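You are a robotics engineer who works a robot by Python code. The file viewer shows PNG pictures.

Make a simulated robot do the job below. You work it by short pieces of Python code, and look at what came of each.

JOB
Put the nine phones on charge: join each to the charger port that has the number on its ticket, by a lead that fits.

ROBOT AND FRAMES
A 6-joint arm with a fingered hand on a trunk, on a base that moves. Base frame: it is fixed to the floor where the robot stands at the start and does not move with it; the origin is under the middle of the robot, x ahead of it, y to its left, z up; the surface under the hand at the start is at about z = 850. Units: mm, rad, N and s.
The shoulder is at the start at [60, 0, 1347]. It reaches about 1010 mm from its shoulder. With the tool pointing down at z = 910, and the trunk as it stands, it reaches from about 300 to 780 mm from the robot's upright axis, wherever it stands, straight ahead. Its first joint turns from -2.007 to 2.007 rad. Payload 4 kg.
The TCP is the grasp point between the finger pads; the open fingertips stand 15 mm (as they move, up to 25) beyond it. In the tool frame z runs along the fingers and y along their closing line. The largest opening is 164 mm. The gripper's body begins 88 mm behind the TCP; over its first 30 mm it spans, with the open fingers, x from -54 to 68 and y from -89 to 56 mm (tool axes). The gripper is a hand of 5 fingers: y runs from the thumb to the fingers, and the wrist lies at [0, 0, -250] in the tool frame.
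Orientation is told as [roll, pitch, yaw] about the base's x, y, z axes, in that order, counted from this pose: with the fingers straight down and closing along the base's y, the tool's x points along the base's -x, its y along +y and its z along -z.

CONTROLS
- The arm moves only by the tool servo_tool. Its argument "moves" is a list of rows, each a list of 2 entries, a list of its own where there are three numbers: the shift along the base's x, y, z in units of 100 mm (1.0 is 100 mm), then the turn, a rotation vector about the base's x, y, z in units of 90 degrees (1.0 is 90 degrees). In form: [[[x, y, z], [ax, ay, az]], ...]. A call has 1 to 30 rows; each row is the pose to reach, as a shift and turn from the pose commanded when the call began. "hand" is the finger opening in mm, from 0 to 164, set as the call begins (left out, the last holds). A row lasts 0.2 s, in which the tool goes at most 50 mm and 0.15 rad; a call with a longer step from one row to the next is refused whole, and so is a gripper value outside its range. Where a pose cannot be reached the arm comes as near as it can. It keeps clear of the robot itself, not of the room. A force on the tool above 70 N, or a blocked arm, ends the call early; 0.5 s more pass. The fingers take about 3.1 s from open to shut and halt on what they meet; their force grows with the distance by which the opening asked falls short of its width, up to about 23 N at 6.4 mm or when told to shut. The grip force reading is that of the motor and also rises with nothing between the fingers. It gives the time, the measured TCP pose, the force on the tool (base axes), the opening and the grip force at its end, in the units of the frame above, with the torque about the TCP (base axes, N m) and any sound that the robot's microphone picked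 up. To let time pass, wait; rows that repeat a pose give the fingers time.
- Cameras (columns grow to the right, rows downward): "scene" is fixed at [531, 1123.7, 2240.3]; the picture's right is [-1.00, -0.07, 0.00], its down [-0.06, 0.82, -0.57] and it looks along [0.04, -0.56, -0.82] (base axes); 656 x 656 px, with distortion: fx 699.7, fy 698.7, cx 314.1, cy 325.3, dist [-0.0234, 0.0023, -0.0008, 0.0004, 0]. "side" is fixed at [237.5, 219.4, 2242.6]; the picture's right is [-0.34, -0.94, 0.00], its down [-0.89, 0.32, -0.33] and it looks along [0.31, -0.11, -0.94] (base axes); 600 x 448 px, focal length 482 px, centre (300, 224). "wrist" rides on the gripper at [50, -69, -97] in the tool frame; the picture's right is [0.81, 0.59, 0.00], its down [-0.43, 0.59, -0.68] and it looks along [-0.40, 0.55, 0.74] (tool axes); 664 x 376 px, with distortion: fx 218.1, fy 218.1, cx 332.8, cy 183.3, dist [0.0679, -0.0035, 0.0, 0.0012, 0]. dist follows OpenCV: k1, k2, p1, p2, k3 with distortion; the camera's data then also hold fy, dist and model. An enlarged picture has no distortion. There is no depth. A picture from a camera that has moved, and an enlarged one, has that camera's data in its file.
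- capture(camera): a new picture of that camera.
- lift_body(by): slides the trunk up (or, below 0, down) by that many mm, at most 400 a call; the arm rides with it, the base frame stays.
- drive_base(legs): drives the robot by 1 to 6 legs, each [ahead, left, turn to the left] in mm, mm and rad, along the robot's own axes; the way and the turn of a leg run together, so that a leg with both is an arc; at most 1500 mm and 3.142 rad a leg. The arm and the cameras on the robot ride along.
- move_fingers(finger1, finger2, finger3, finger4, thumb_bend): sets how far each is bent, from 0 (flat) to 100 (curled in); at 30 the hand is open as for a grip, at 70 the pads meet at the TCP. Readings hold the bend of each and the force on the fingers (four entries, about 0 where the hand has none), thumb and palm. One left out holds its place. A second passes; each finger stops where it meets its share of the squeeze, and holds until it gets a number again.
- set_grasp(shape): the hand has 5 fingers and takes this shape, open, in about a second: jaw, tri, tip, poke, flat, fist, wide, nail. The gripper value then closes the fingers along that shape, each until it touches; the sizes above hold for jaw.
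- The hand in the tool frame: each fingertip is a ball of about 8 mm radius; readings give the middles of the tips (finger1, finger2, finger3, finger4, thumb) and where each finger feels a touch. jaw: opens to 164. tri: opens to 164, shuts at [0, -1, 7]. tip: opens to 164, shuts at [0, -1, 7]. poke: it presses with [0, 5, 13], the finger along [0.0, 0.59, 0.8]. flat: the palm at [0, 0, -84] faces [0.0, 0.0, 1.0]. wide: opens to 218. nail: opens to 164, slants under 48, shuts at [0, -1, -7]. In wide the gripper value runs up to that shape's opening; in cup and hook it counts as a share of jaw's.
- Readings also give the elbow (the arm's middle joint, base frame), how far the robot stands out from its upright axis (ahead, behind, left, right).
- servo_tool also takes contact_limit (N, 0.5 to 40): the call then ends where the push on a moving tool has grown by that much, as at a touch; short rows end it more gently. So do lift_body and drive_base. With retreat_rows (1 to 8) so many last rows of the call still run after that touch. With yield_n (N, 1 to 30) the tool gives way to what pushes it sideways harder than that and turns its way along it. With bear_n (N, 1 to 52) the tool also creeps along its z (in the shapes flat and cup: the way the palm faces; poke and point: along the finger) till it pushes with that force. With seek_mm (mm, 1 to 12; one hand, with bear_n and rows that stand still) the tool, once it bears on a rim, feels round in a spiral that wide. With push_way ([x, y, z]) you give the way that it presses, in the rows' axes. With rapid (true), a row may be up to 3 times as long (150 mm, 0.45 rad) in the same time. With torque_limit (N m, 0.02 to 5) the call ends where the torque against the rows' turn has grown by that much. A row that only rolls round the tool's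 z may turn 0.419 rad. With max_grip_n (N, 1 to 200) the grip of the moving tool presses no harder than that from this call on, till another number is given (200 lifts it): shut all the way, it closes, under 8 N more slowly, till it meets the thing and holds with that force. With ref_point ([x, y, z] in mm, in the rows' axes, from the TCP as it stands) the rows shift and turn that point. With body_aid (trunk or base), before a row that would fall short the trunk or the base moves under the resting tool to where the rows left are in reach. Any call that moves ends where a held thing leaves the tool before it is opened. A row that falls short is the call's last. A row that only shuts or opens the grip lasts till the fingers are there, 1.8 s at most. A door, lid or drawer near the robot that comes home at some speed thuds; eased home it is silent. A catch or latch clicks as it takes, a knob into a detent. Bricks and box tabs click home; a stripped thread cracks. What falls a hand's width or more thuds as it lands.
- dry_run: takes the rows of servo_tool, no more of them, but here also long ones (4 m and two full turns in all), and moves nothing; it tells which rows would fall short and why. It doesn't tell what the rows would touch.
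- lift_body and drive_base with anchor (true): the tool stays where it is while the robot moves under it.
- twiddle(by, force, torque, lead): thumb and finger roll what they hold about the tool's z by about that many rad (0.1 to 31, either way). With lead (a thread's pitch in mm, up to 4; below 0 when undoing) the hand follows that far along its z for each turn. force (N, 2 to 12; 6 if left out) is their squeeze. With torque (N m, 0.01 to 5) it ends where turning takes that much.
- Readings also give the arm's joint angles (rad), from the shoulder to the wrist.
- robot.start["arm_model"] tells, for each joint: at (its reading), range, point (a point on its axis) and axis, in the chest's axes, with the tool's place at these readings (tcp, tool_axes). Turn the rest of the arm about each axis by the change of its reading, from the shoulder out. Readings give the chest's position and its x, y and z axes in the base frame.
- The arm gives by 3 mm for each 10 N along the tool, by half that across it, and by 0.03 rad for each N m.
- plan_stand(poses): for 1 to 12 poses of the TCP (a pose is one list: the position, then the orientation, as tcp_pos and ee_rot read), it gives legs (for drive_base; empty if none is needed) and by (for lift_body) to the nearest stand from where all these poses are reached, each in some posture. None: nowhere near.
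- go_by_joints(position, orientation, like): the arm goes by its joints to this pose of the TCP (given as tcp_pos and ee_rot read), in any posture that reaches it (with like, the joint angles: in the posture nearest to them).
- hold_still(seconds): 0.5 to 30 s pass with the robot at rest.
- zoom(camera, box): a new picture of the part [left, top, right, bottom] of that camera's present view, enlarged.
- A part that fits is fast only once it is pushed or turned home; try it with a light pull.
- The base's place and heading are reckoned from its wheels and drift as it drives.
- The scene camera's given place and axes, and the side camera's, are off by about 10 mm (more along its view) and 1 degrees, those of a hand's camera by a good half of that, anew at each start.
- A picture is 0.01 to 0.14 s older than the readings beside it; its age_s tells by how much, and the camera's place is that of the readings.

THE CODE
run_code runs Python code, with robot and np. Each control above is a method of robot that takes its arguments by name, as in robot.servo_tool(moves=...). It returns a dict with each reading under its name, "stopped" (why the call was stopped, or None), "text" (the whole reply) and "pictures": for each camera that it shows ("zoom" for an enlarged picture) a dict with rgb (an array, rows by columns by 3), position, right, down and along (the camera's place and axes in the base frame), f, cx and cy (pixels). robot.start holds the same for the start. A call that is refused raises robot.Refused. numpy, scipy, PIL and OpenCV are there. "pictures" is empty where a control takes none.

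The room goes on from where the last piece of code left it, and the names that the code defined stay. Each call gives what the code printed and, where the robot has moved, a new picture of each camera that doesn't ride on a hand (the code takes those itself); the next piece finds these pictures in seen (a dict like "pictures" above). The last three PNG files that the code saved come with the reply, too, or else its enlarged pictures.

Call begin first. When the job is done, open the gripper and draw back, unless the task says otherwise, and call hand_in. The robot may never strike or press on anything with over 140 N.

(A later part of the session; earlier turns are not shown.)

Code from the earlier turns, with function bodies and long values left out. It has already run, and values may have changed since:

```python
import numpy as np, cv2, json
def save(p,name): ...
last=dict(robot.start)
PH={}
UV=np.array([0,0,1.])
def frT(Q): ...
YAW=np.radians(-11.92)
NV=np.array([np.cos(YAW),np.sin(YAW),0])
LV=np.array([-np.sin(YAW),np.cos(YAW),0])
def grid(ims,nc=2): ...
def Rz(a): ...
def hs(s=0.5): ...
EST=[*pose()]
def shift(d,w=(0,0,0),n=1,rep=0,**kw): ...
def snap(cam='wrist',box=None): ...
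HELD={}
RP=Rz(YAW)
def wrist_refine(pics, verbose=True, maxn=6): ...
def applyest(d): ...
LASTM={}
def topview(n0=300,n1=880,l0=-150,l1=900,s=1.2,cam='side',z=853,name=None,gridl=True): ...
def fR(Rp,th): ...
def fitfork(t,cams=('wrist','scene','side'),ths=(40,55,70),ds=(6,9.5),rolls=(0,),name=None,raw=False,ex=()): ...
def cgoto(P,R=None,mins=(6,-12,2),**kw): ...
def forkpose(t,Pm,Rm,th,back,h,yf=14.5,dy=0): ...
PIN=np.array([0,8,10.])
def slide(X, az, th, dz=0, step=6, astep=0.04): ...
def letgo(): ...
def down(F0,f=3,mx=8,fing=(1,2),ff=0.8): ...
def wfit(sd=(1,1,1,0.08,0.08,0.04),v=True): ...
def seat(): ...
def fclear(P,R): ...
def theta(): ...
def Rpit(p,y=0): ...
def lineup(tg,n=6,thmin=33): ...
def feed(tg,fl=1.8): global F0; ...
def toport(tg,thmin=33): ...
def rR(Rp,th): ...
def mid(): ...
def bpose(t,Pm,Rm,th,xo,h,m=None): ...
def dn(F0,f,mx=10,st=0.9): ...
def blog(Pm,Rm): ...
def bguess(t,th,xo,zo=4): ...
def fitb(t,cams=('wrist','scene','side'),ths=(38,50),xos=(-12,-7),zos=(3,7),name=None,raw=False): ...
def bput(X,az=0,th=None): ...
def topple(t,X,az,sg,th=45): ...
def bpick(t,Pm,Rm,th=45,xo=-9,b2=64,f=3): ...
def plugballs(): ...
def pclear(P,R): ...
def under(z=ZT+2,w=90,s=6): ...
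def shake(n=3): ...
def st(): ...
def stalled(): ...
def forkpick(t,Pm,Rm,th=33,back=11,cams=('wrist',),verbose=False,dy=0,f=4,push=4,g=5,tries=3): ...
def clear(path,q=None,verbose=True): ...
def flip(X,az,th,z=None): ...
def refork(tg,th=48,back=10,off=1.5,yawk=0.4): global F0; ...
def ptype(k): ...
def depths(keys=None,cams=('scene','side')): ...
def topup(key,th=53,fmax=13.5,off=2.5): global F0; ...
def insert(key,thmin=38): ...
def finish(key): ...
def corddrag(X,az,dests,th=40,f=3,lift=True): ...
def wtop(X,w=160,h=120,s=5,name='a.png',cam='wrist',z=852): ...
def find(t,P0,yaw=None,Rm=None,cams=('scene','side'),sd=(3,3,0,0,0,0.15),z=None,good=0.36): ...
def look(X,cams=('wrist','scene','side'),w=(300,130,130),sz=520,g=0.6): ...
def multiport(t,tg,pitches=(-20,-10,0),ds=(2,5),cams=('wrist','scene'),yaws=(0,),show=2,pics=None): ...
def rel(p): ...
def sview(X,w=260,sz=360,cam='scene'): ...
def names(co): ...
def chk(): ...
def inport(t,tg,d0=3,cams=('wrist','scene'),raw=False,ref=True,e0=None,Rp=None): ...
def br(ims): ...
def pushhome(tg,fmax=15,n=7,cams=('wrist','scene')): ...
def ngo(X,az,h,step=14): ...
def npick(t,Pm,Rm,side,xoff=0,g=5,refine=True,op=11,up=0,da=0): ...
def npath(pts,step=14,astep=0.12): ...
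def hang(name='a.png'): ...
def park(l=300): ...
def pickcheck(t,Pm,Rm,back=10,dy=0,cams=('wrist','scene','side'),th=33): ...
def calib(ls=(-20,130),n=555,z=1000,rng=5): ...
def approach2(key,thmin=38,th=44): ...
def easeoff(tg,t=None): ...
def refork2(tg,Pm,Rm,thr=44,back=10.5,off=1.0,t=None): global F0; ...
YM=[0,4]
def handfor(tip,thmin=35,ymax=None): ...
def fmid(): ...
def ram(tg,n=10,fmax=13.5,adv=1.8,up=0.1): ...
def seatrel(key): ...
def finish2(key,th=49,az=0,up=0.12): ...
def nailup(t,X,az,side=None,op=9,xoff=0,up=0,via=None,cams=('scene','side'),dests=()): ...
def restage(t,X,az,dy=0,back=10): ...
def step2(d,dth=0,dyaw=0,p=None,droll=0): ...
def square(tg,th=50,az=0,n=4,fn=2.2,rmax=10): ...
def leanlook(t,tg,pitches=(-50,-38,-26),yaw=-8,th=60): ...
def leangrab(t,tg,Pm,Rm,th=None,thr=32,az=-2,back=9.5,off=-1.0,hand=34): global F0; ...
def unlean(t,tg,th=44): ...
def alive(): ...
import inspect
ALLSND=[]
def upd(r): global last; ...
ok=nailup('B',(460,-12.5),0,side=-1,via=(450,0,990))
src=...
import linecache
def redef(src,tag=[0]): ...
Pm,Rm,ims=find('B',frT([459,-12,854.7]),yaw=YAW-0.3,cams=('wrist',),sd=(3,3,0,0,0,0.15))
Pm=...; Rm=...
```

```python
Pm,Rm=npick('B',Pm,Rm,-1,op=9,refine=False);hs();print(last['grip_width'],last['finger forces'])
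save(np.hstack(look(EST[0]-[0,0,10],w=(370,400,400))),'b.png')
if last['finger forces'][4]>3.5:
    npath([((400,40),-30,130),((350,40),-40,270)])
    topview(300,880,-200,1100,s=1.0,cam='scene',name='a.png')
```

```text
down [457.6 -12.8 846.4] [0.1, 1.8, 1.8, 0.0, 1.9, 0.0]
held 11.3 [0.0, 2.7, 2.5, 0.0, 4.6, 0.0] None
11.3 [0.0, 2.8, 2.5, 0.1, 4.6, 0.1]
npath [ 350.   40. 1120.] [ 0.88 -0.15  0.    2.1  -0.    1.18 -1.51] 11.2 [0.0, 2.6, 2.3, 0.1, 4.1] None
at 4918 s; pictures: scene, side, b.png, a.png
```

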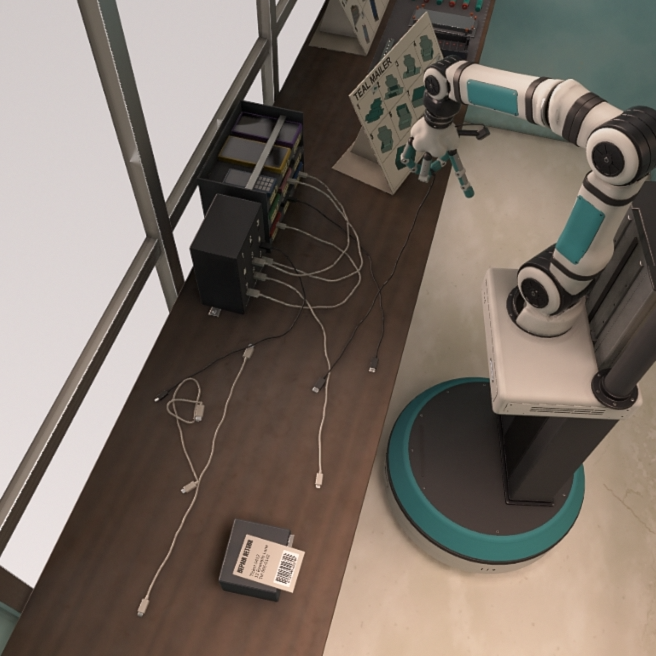

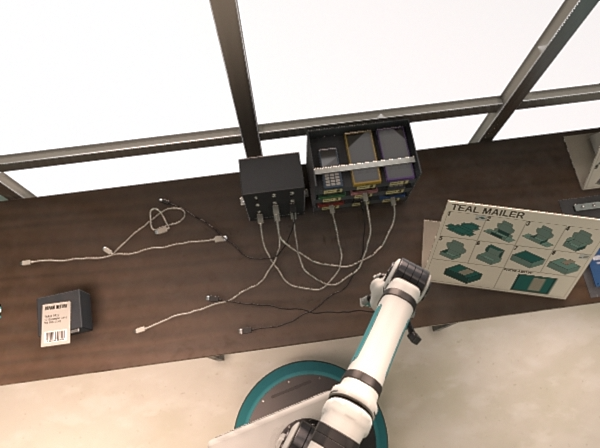

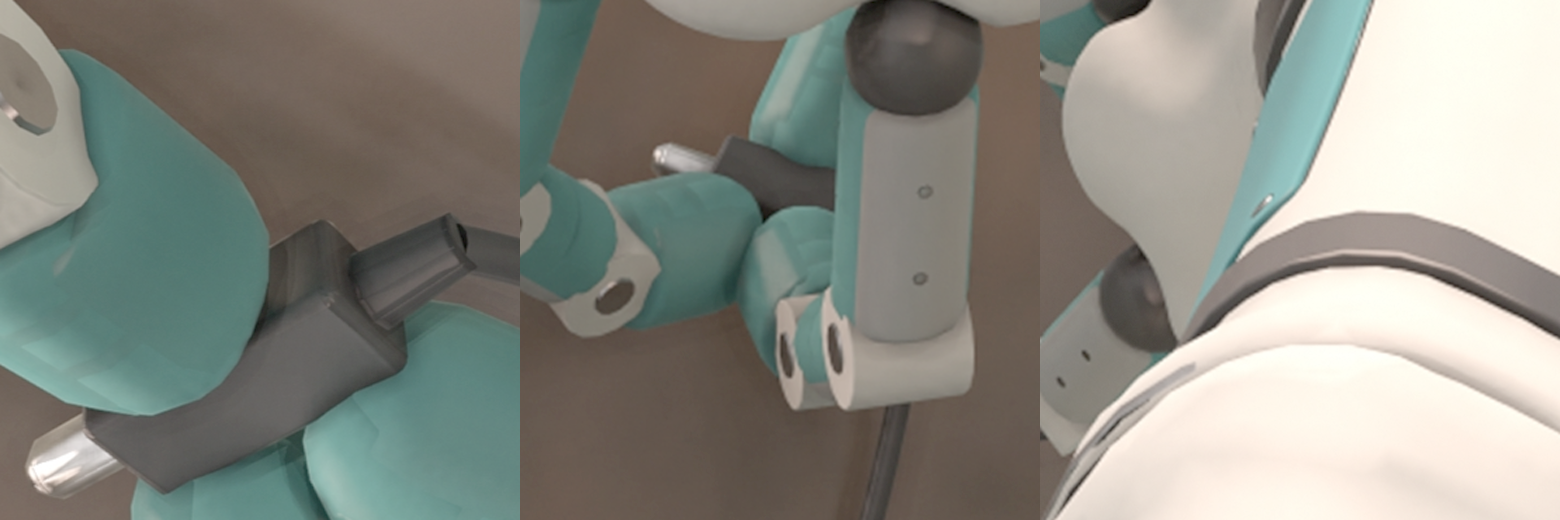

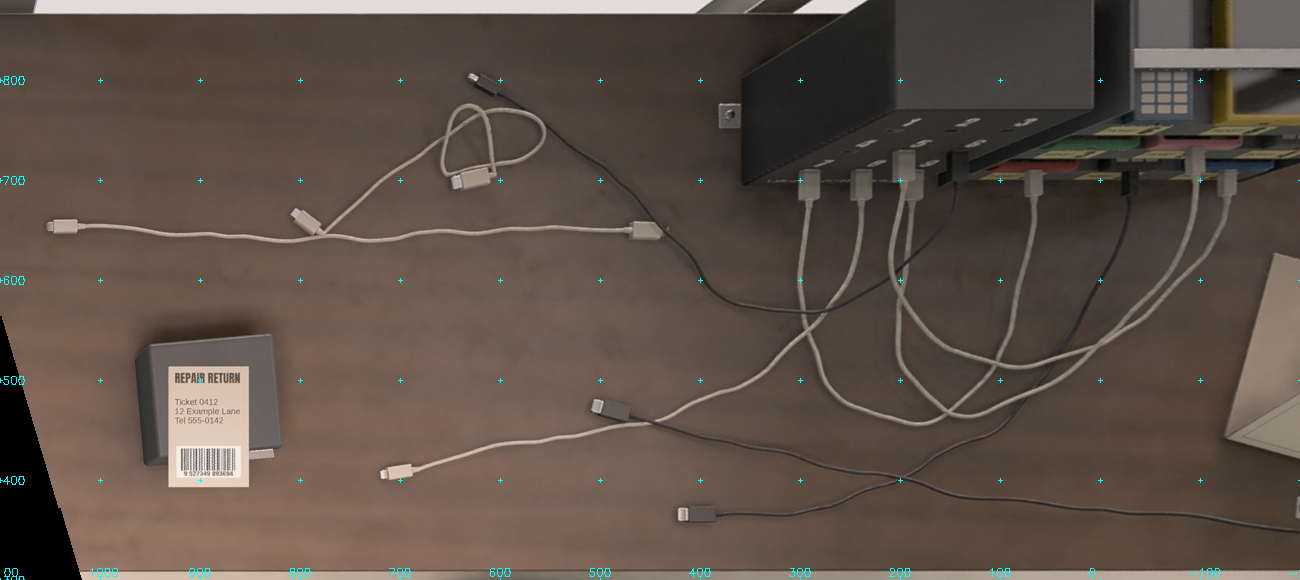

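```python
npath([((350,-25),-50,312)])
a=topview(300,640,-200,700,s=1.2,cam='scene')
npath([((360,150),-70,305)])
b=topview(300,640,-200,700,s=1.2,cam='scene');c=topview(300,640,-200,700,s=1.2,cam='side')
save(np.vstack([a,b,c]),'a.png')
```

```text
npath [ 350.  -26. 1162.] [ 1.01 -0.05  0.    1.9   0.    1.29 -1.46] 11.2 [0.0, 2.6, 2.6, 0.1, 5.0] None
npath [ 360.  150. 1154.] [ 0.6  -0.29  0.    2.15  0.    1.29 -0.7 ] 11.5 [0.1, 2.8, 2.1, 0.1, 4.5] None
at 4924 s; pictures: scene, side, a.png
```

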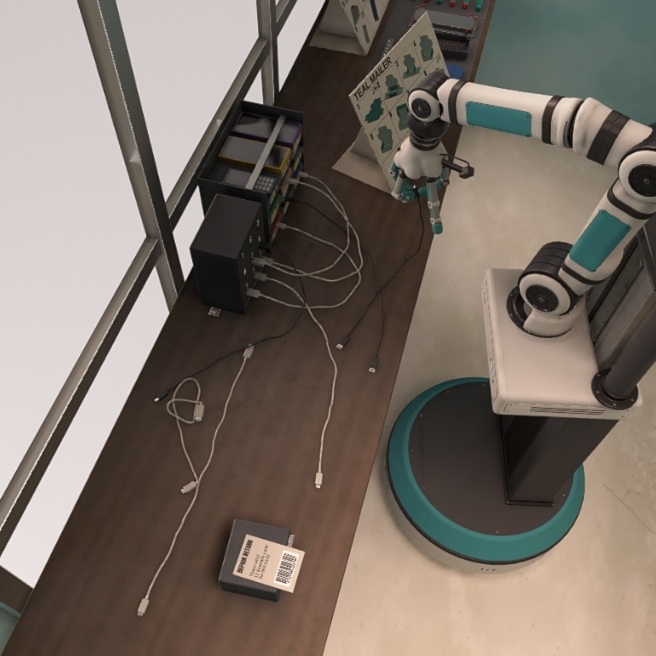

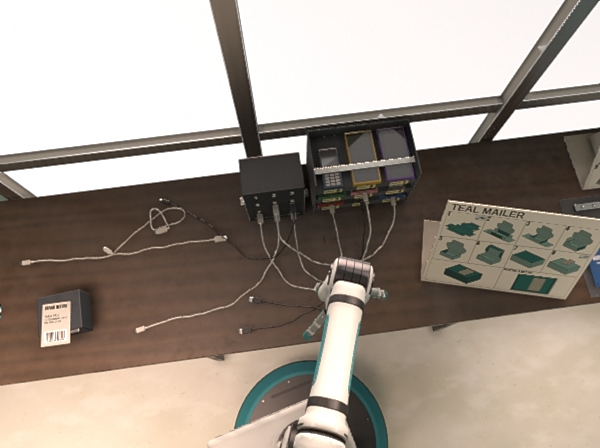

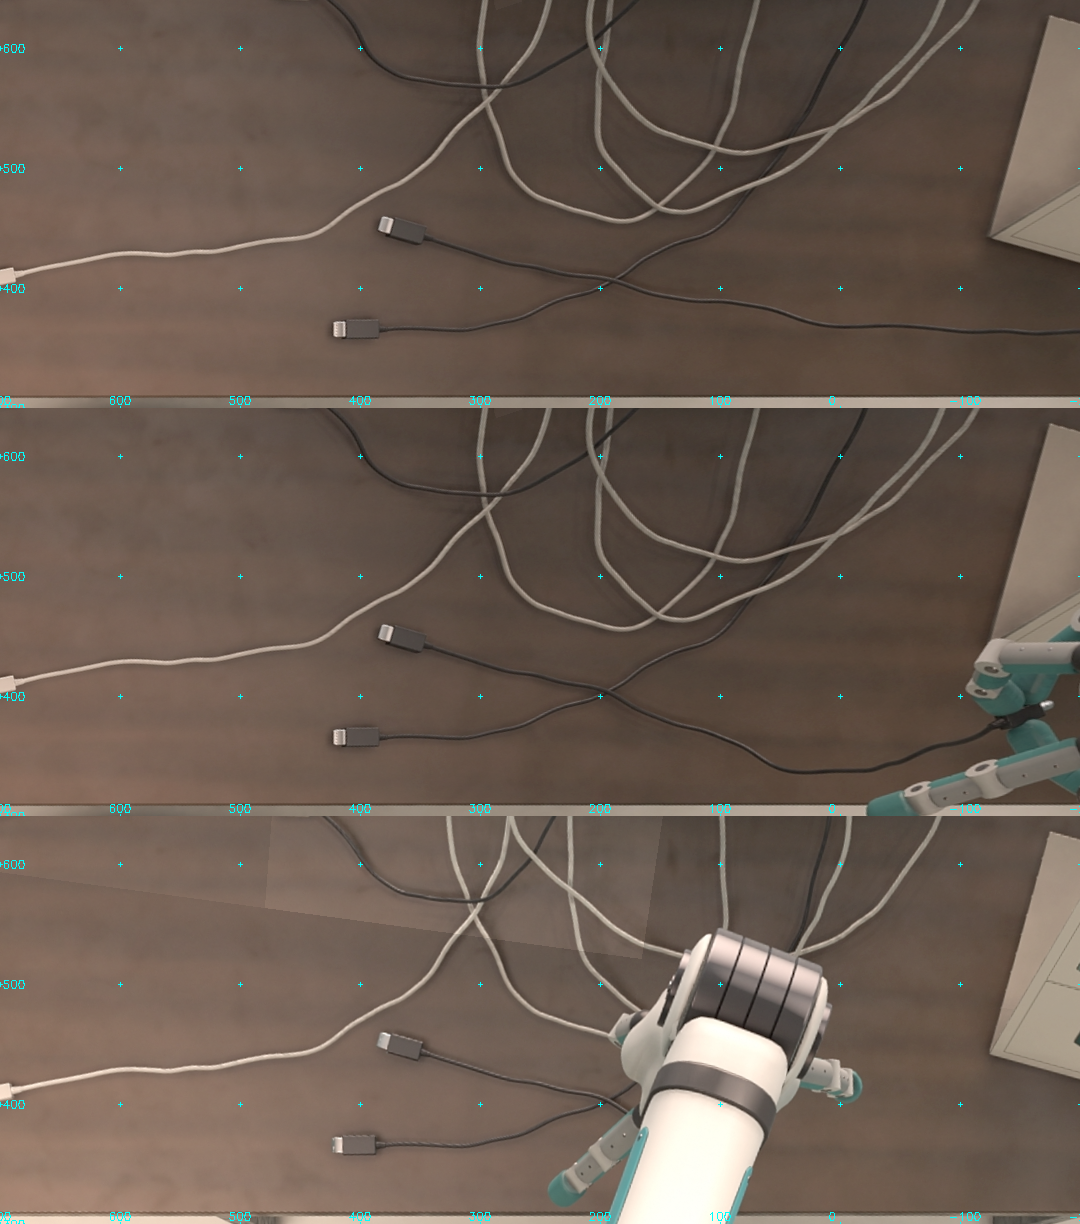

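```python
npath([((352,80),-65,235),((355,22),-40,165),((392,-8),-12,95),((432,-10),0,45),((458,-10),0,20)])
save(np.hstack(look(EST[0]-[0,0,10],w=(370,400,400))),'c.png')
Pm,Rm=restage('B',(460,-10),0)
topview(300,880,-200,1100,s=1.0,cam='scene',name='a.png')
```

```text
npath [458. -10. 870.] [ 0.83  0.54  0.    1.94  0.    0.67 -2.16] 9.9 [0.1, 2.9, 1.9, 0.0, 4.5] None
[ 1.05  0.22  0.    2.31 -1.99 -0.44 -1.83]
find B [462.85 -14.93 854.75] [ 0.   0.  25.3] 0.39 2
at 4950 s; pictures: scene, side, c.png, b.png, a.png
```

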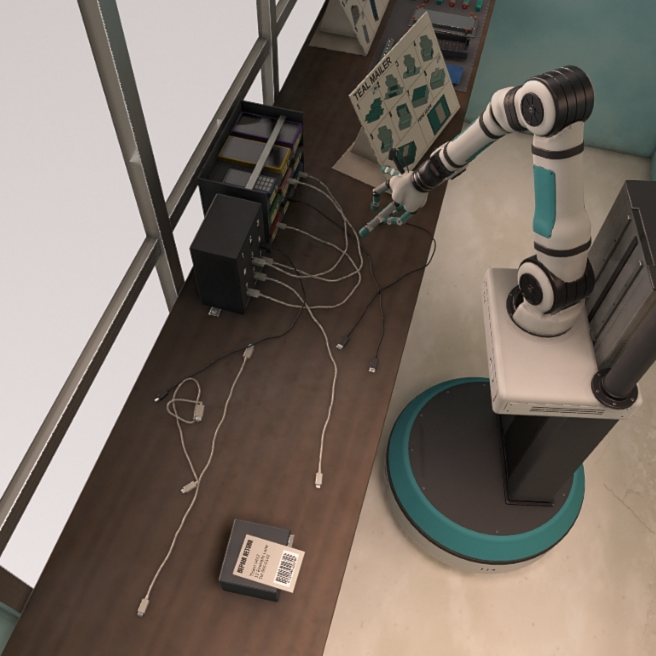

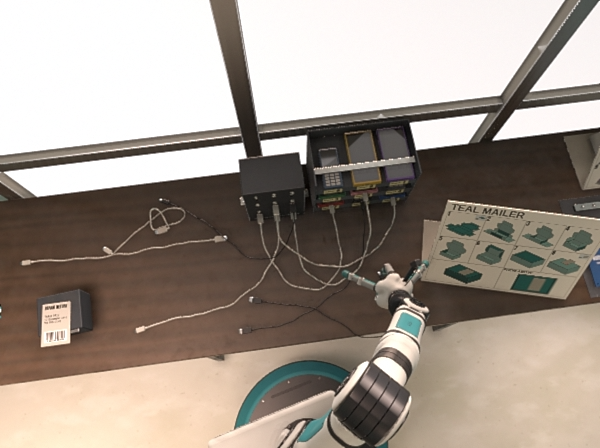

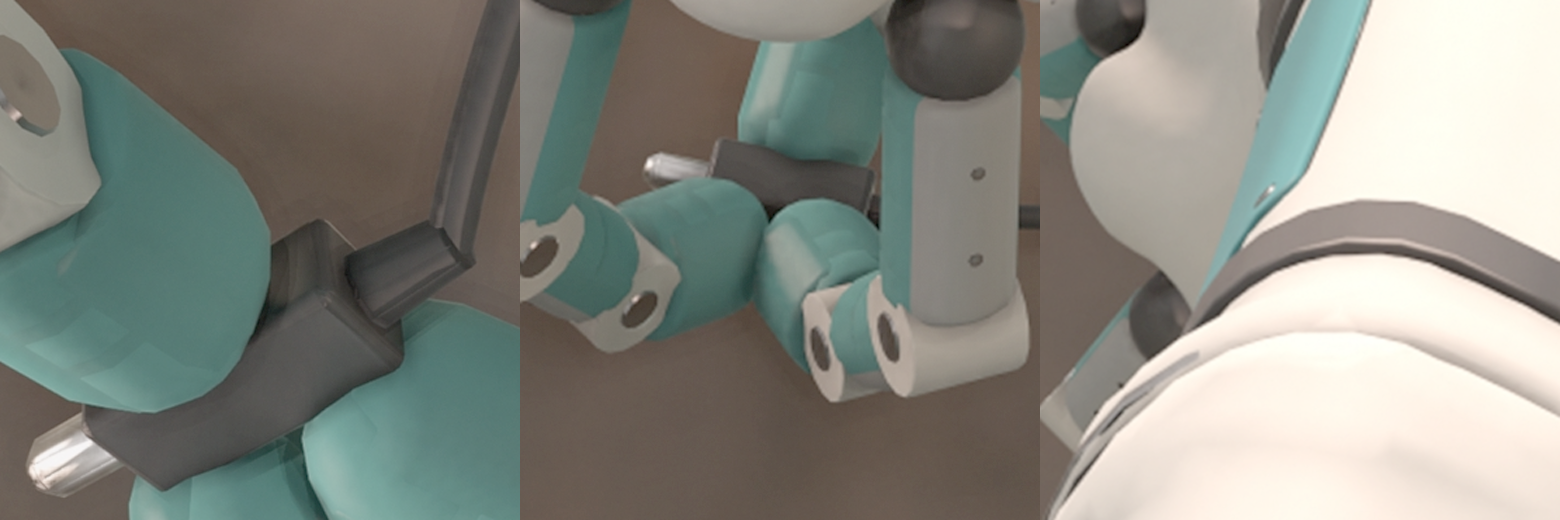

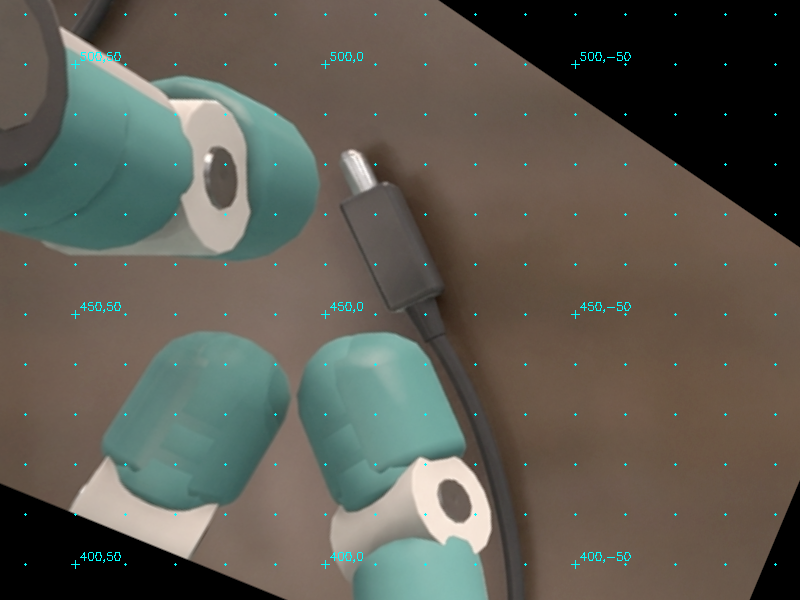

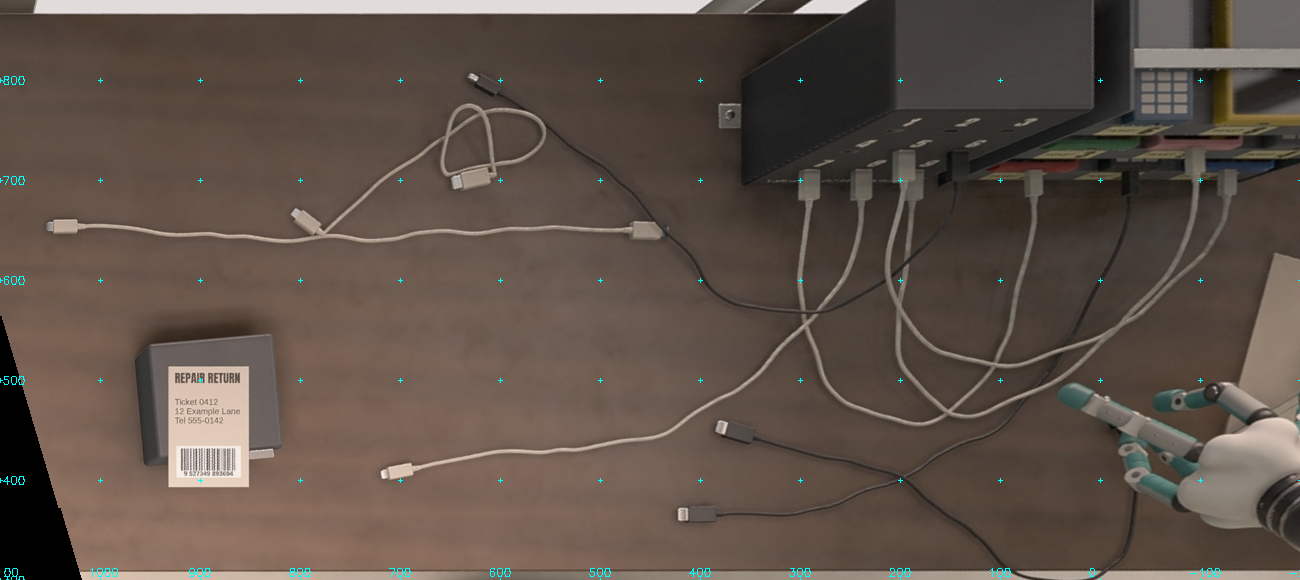

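```python
Pm,Rm=pickcheck('B',Pm,Rm,dy=-8)
```

```text
clear [  4.  14. 148.]
Traceback (most recent call last):
  File "code361", line 1, in <module>
    Pm,Rm=pickcheck('B',Pm,Rm,dy=-8)
          ~~~~~~~~~^^^^^^^^^^^^^^^^^
  File "code291", line 2, in pickcheck
    Pm,Rm=forkpick(t,Pm,Rm,back=back,dy=dy,th=th);ims=list(LASTM['pick']);print('stalled',stalled())
          ~~~~~~~~^^^^^^^^^^^^^^^^^^^^^^^^^^^^^^^
  File "code226", line 6, in forkpick
    P,R=forkpose(t,Pm,Rm,th,back,24,dy=dy);cgoto(P,R,step=20);hs()
                                           ~~~~~^^^^^^^^^^^^^
  File "code154", line 14, in cgoto
    if any(a<b for a,b in zip(m,mins)): print('clear',np.round(m));raise RuntimeError('too close')
                                                                   ^^^^^^^^^^^^^^^^^^^^^^^^^^^^^^^
RuntimeError: too close
at 4950 s; pictures: scene, side
```

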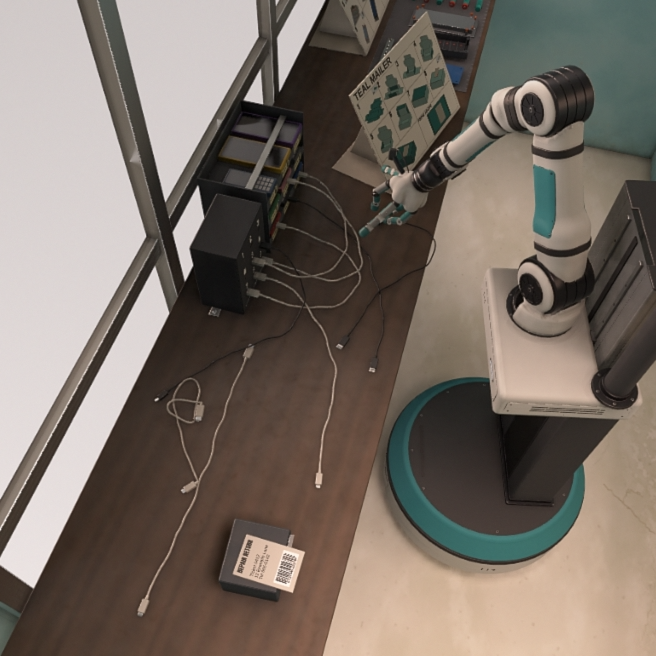

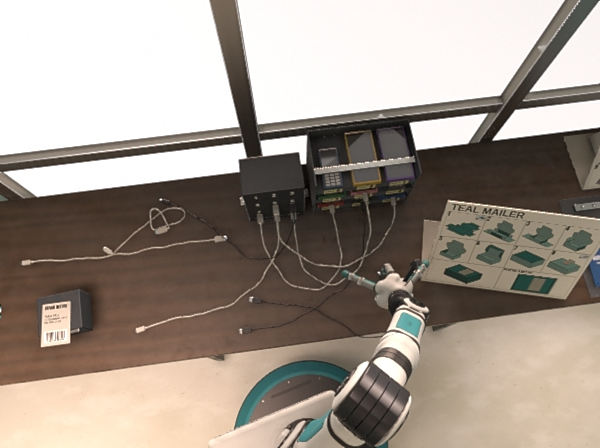

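```python
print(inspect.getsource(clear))
for dy in (-8,-12,-16,-20,-25):
    for h in (24,9):
        P,R=forkpose('B',Pm,Rm,33,10,h,dy=dy);print(dy,h,np.round(clear([(P,R)],verbose=True)))
save(snap('wrist'),'a.png')
```

```text
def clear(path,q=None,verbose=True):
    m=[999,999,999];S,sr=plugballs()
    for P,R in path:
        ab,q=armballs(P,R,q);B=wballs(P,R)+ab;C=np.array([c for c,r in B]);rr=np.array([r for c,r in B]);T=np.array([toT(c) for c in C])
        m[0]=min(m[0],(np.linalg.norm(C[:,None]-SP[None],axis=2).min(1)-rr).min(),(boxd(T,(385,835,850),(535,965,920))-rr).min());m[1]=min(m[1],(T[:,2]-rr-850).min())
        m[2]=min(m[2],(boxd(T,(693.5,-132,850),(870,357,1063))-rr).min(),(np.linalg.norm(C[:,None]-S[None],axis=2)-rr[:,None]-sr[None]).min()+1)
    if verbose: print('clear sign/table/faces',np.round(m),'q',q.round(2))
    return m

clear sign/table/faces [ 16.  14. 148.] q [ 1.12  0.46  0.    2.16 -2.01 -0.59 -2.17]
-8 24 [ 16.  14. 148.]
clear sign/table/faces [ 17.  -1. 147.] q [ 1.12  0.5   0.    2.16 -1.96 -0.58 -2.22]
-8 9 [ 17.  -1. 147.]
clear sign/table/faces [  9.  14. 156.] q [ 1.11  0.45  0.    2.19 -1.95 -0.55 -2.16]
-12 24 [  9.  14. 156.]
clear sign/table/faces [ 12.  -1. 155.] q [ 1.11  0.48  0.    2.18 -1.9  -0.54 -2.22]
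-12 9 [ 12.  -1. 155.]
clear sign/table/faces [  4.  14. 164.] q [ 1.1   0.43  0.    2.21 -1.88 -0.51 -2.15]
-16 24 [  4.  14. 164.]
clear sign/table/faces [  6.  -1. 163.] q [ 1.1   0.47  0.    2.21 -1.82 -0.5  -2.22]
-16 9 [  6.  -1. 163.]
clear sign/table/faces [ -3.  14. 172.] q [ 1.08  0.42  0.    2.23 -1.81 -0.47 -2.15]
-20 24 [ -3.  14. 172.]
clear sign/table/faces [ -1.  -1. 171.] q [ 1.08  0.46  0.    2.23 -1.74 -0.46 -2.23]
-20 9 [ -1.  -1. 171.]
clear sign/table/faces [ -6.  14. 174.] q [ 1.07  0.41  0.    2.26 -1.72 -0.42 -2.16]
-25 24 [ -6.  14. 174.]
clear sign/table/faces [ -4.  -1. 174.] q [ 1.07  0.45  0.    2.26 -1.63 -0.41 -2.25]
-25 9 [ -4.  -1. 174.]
at 4950 s; pictures: a.png
```

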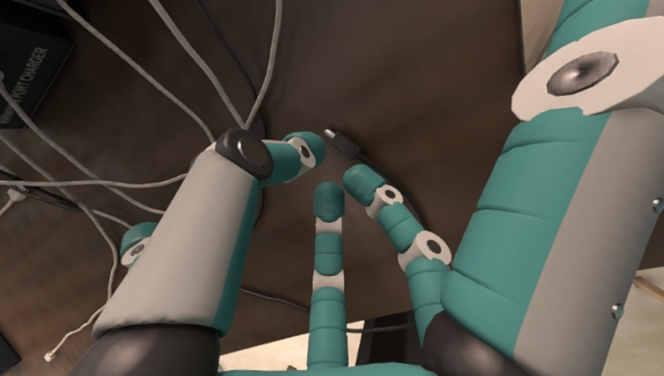

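```python
P,R=forkpose('B',Pm,Rm,33,10,45,dy=-5)
cgoto(EST[0]+LV*15,step=10,mins=(2,-12,2));cgoto(P+LV*10,R,step=10,mins=(2,-12,2))
Pm,Rm=pickcheck('B',Pm,Rm,dy=-5)
```

```text
find B [463.71 -17.   854.75] [ 0.   0.  24.8] 0.43 2
b [68.0, 68.0, 68.0] f [3.3, 4.3, 0.0] tips [[-13.1, -8.9, 0.8], [-11.0, 7.2, 0.8], [3.1, -1.6, 12.0]] touch [[-11.3, -4.3, -4.6], [-10.3, 1.4, -4.8], None] F [0.6 0.9 4.5]
    [0.0, 68.0, 68.0, 0.0, 68.0] [[8.3, 8.6, 7.3], [-7.9, 8.0, 7.7]] [-0.3, -10.5, 6.4] [3.3, 4.3] 0.1 6.2
find B [467.51 -19.32 854.75] [ 0.   0.  20.4] 0.44 2
b [69.0, 69.0, 67.0] f [1.4, 1.5, 0.0] tips [[-13.1, -9.5, 2.6], [-12.0, 6.4, 2.9], [2.0, -2.3, 12.4]] touch [[-12.7, -3.7, 0.4], [-12.0, 1.6, -0.3], None] F [-0.3  0.1  0.8]
    [24.0, 69.0, 69.0, 18.0, 67.0] [[8.7, 7.9, 5.3], [-7.3, 8.0, 4.9]] [0.1, -9.5, 4.3] [1.4, 1.5] 5.1 12.5
stalled True
    [24.0, 69.0, 69.0, 18.0, 67.0] [[8.7, 7.9, 5.3], [-7.3, 8.0, 4.9]] [0.1, -9.5, 4.3] [1.1, 1.2] 4.9 12.5
[0.35, 0.35, 0.17]
held [-1.1 -6.2 21.4] rear [-1.3  4.  15.1] theta 31.8 rel rpy [-12.6   0.   -0.7] world [-12.5   0.9  14.6] 0.33
   fingers behind face 8.6, above axis 5.8, side 3.4 [1.1, 1.2]
at 5007 s; pictures: scene, side, a.png
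```

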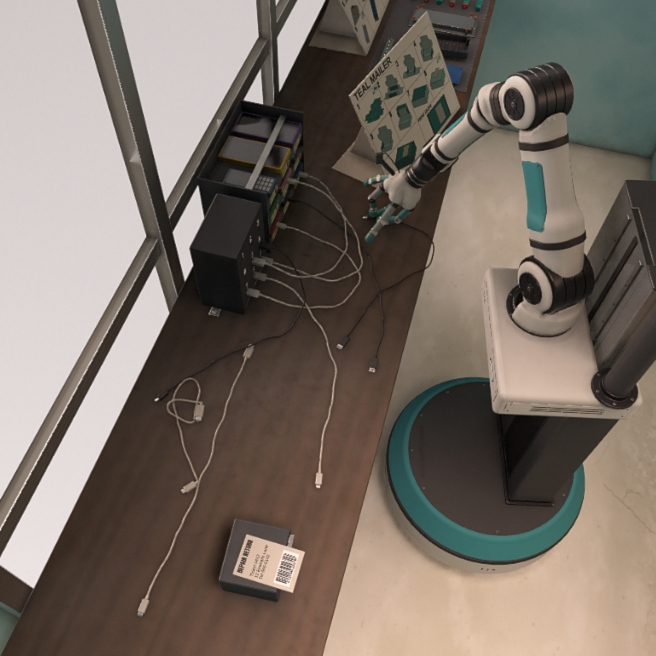

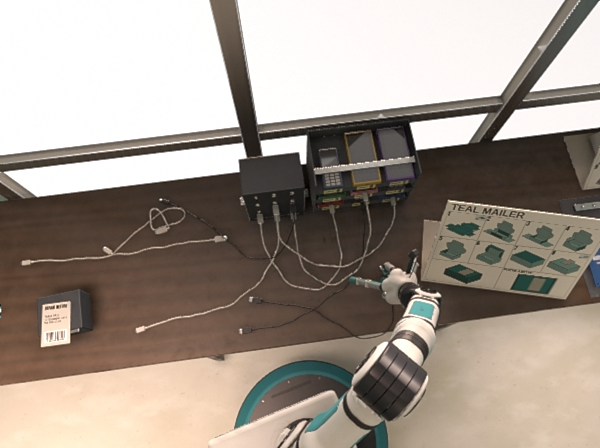

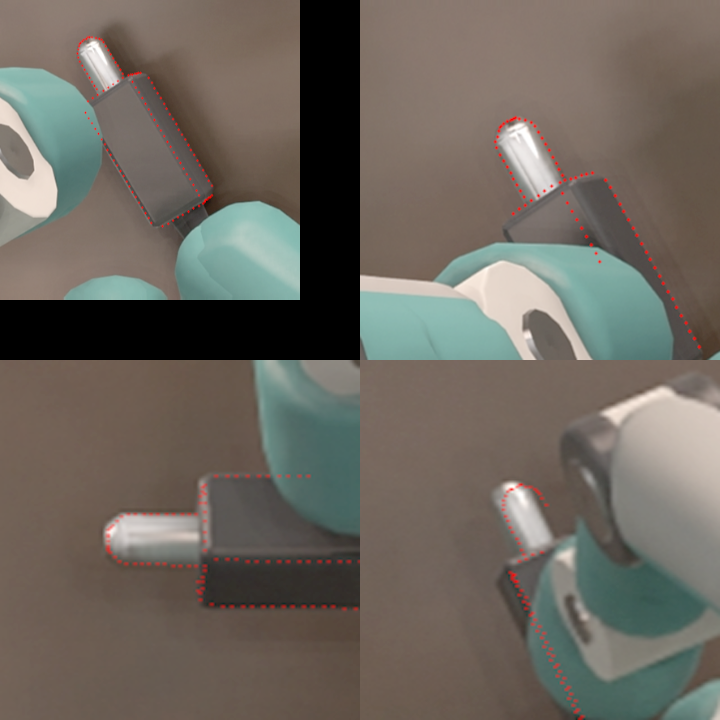

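```python
shift([0,0,25],n=4,rep=1);hs();st();print(last['text'])
ims=fitfork('B',cams=('wrist','scene','side'),ths=(32,44,56),ds=(9.5,));seat()
save(grid(br(ims)),'a.png')
```

```text
    [24.0, 69.0, 69.0, 15.0, 67.0] [[8.7, 7.9, 5.3], [-7.3, 8.0, 4.9]] [0.1, -9.5, 4.3] [1.2, 1.3] 4.9 12.5
time: 5010.8
tcp_pos: [446.9, -112.0, 904.8]
ee_rot: [-0.54, -0.003, 1.634]
wrist_force: [1.5, 0.5, 0.7]
mean force: [-0.19, 0.05, -0.24]
ft_torque: [-0.02, -0.01, -0.01]
grip_width: 12.5
finger_force: 4.9
shape: tri
bend: [24.0, 69.0, 69.0, 15.0, 67.0]
finger forces: [0.0, 1.2, 1.3, 0.1, 0.1, 0.1]
fingertips: [[93.2, -30.0, 3.4], [8.7, 7.9, 5.3], [-7.3, 8.0, 4.9], [-102.0, -33.4, -0.1], [0.1, -9.5, 4.3]]
touch: [-, [2.2, 10.2, 8.1], [-1.9, 9.2, 7.4], -, -]
joint angles: [1.086, 0.422, 0.0, 2.14, -2.117, -0.572, -1.995]
elbow: [194.1, 101.3, 1437.8]
trunk travel left (down, up): [-660.0, 330.0]
robot x, y, heading: [43.6, 254.4, 0.034]
stands out: [433.0, 333.0, 318.0, 485.0]
chest position: [43.4, 252.9, 1132.7]
chest axes: [[0.9994, 0.0352, -0.0005], [-0.0352, 0.9994, 0.0006], [0.0005, -0.0006, 1.0]]
[0.4, 0.4, 0.17]
held [-0.7 -6.4 20.2] rear [-1.   3.9 14. ] theta 31.0 rel rpy [-8.   0.  -1.5] world [-7.8  0.1 13.8] 0.38
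   fingers behind face 8.0, above axis 5.3, side 2.7 [1.2, 1.3]
at 5013 s; pictures: scene, side, a.png
```

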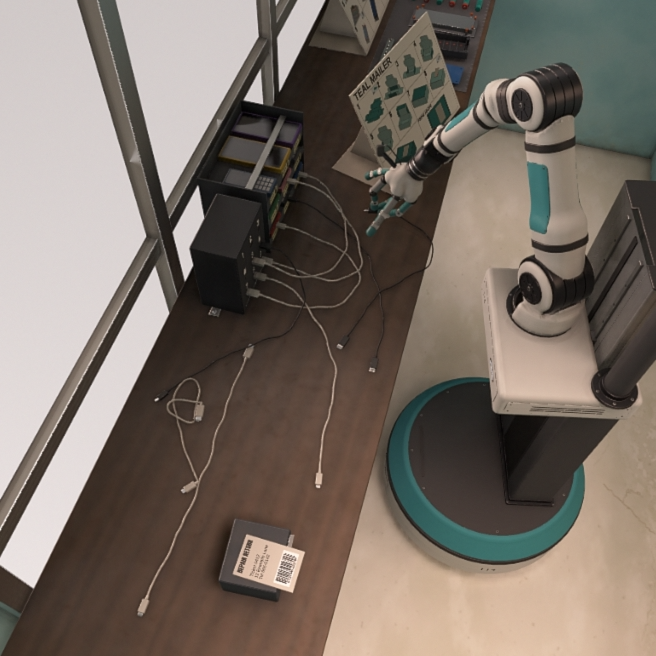

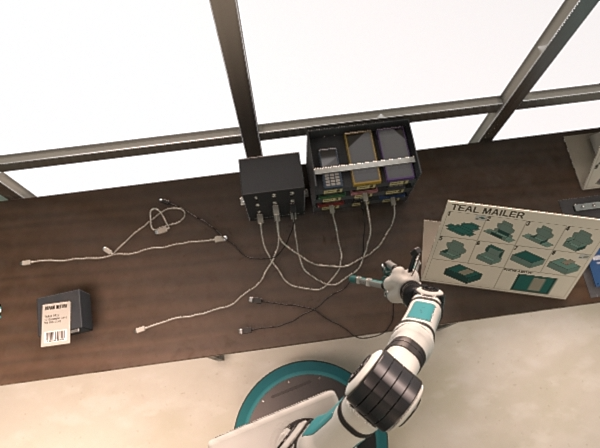

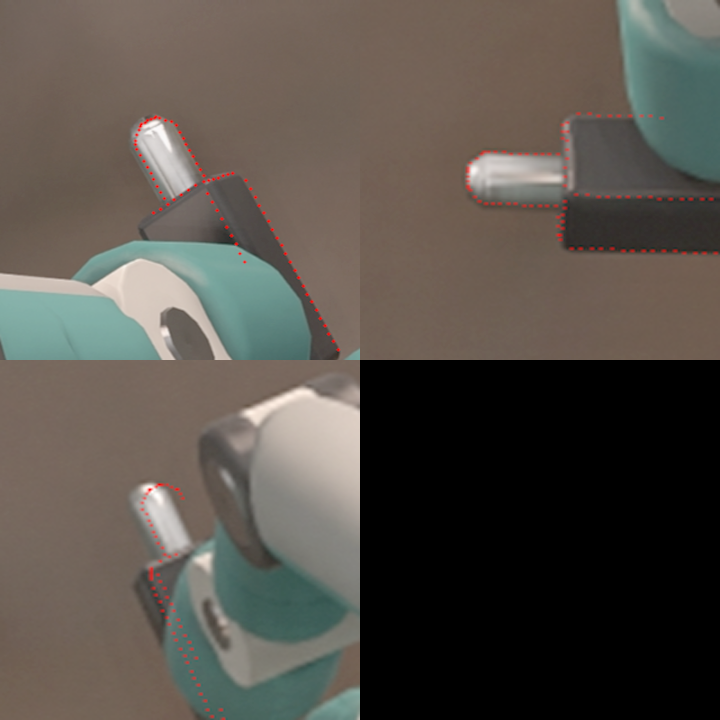

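```python
slide((475,0),12,36,dz=60);st()
slide((560,-45),6,42,dz=30);st()
tg=PH[4];YM[:]=[0,10]
R=fR(RP@Rz(np.radians(3)),44);cgoto(tg-75*NV+5*UV-R@PIN,R,step=10,astep=0.04);hs();st()
applyest(wrist_refine(None,True));ims=fitfork('B',cams=('wrist','scene','side'),ths=(32,44,56),ds=(9,));seat()
save(grid(br(ims)),'a.png')
```

```text
slide [474.6   0.3 951.5] [0.0, 1.1, 1.1, 0.1, 0.1]
    [24.0, 69.0, 69.0, 15.0, 67.0] [[8.7, 7.9, 5.3], [-7.3, 8.0, 4.9]] [0.1, -9.5, 4.3] [1.1, 1.1] 5.4 12.5
slide [560.4 -44.5 981.4] [0.1, 1.2, 1.1, 0.0, 0.1]
    [24.0, 69.0, 69.0, 15.0, 67.0] [[8.7, 7.9, 5.3], [-7.3, 8.0, 4.9]] [0.1, -9.5, 4.3] [1.2, 1.1] 4.6 12.5
    [24.0, 69.0, 69.0, 15.0, 67.0] [[8.7, 7.9, 5.3], [-7.3, 8.0, 4.9]] [0.1, -9.5, 4.3] [1.1, 1.1] 5.2 12.5
ports [('p', 4), ('p', 8), ('p', 3), ('p', 6), ('c', 3), ('c', 4)] corr [1.57 2.19 0.35] [ 1.5 -0.7  0.6] res [ 0.  -0.  -0.6  0.3  0.3 -0.3 -0.   0.   0.8 -0.4 -0.8  0.3]
[0.45, 0.43, 0.21]
held [ 0.4 -7.3 18.9] rear [ 0.2  3.4 13.5] theta 26.8 rel rpy [ 1.3  0.  -1.4] world [  1.7 -17.4   1.6] 0.44
   fingers behind face 7.8, above axis 5.4, side 0.6 [1.1, 1.1]
at 5030 s; pictures: scene, side, a.png
```

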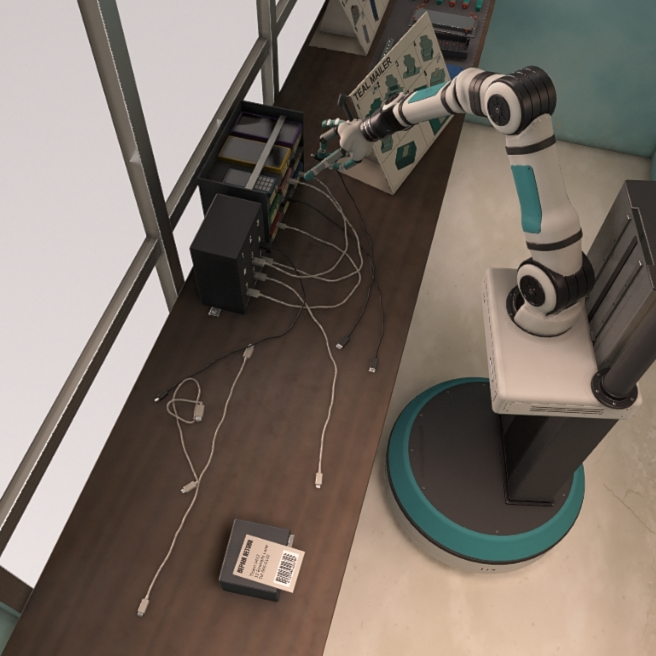

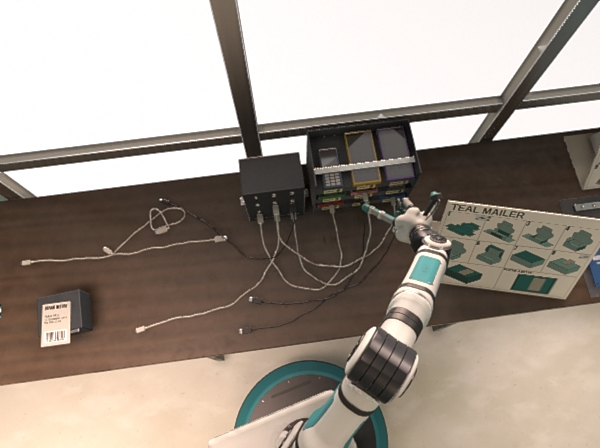

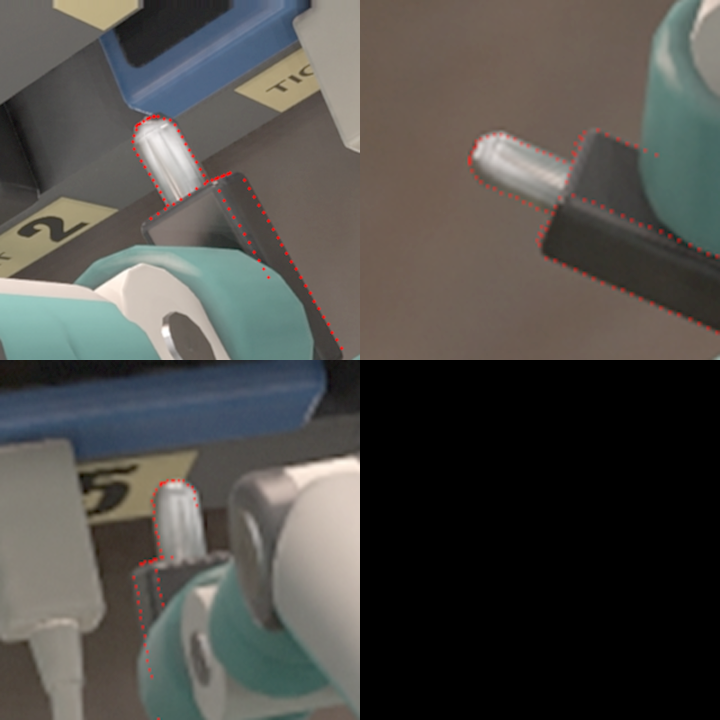

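```python
YM[:]=[2,8]
ok,ims=toport(tg,34);print(ok);st();seat()
save(grid(br(ims)),'a.png')
```

```text
tip [-17.36  -4.45   4.09] rpy [ -9.5 -19.3  -6.3] sc 0.43 held [ 1.8 -7.2 19.7]
held [ 1.8 -7.2 19.7] rear [ 0.2  4.3 16.8] theta 14.2 rel rpy [-11.9   0.   -7.8] world [ -9.5 -19.3  -6.3] 0
   fingers behind face 6.6, above axis 10.3, side 2.8 [1.3, 1.2]
tip [-4.55 -0.97 -0.54] rpy [-13.4 -17.1  -1.8] sc 0.45 held [ 1.9 -7.2 20.5]
tip [-2.46 -0.23 -0.02] rpy [-13.2 -16.5  -1.1] sc 0.44 held [ 1.9 -7.4 20.8]
[2.5 0.  0. ] F [-0.  -0.2 -0.1] [0.0, 1.3, 1.4, 0.0, 0.0] [] 
[1.3 0.  0. ] F [0.3 0.3 0.3] [0.0, 0.0, 0.0, 0.0, 0.0] [] 
[1.3 0.  0. ] F [0.3 0.3 0.6] [0.1, 0.1, 0.1, 0.1, 0.1] [] 
[1.3 0.  0. ] F [0.2 0.  0. ] [0.0, 0.0, 0.1, 0.0, 0.0] [] 
[1.3 0.  0. ] F [0.3 0.1 0.2] [0.0, 0.0, 0.0, 0.0, 0.0] [] 
[1.3 0.  0. ] F [ 0.4 -0.1  0.1] [0.1, 0.1, 0.1, 0.0, 0.1] [] 
[1.3 0.  0. ] F [ 0.1  0.1 -0.2] [0.0, 0.0, 0.1, 0.0, 0.0] [] 
  in port: tip [ 6.  -0.1  0.9] rpy [-3.8 -5.7  2.5] [np.float64(0.0), np.float64(-0.02), np.float64(0.01), 0.21, np.float64(0.2)] rear [ 2.1  3.1 10. ]
True
    [0.0, 68.0, 69.0, 0.0, 68.0] [[6.7, 8.7, 5.9], [-7.2, 9.5, 6.0]] [-0.3, -10.8, 6.5] [0.0, 0.1] 0.0 7.1
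   fingers behind face 7.4, above axis 0.7, side -1.7 [0.0, 0.1]
at 5060 s; pictures: scene, side, a.png
```

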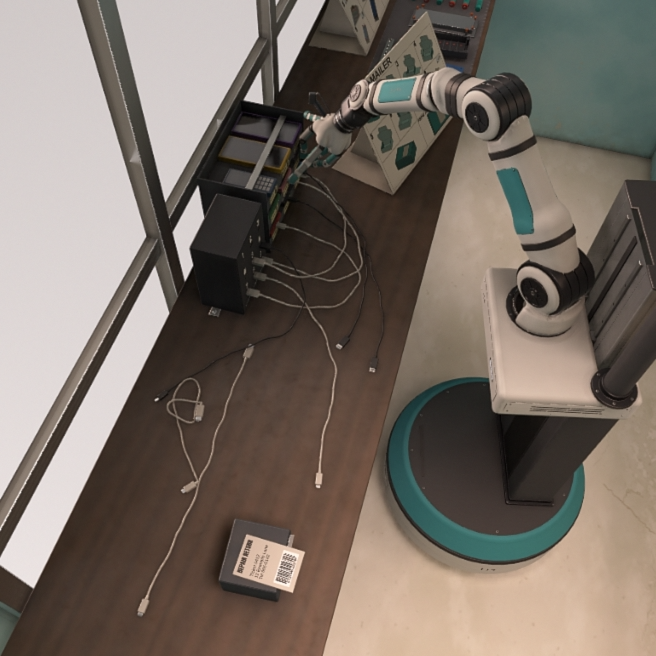

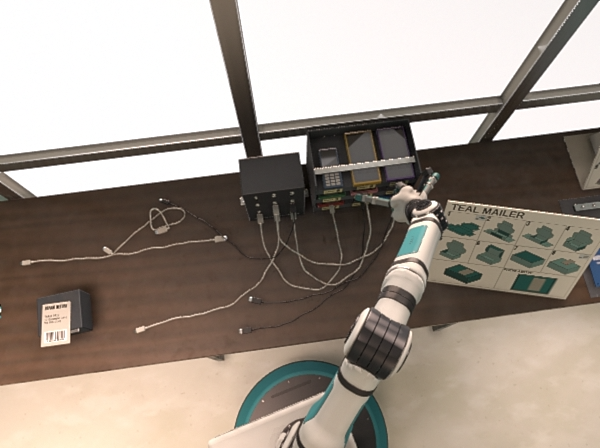

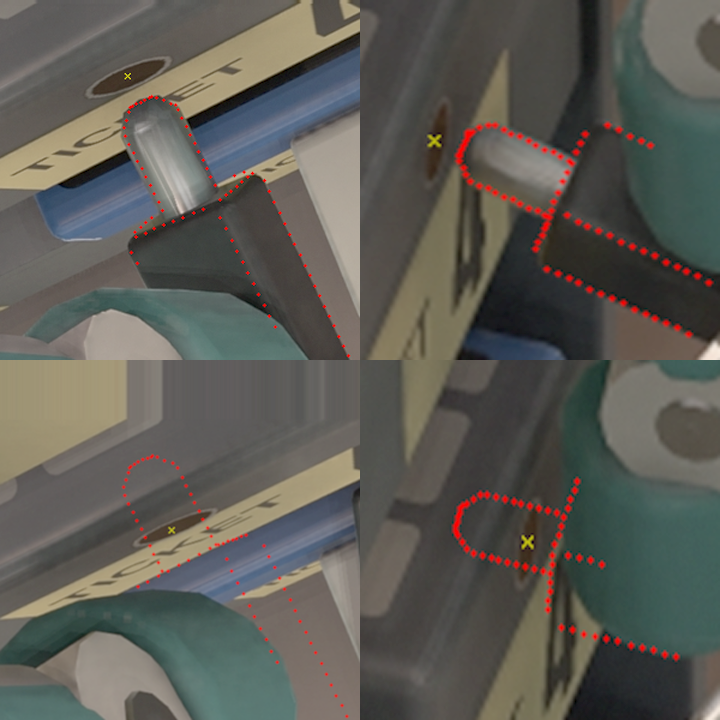

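```python
HELD.clear();print(ALLSND)
shift(-NV*50+UV*15,n=4,rep=1);cgoto(frT([540,-20,1040]),fR(RP,40),step=15);hs()
a=wtop((640,-60),w=200,h=150,s=4,name=None);b=wtop((640,-60),w=200,h=150,s=4,name=None,cam='scene')
save(np.hstack([a,b]),'b.png');topview(300,880,-200,700,s=1.2,cam='scene',name='a.png')
```

```text
[]
at 5064 s; pictures: scene, side, b.png, a.png
```

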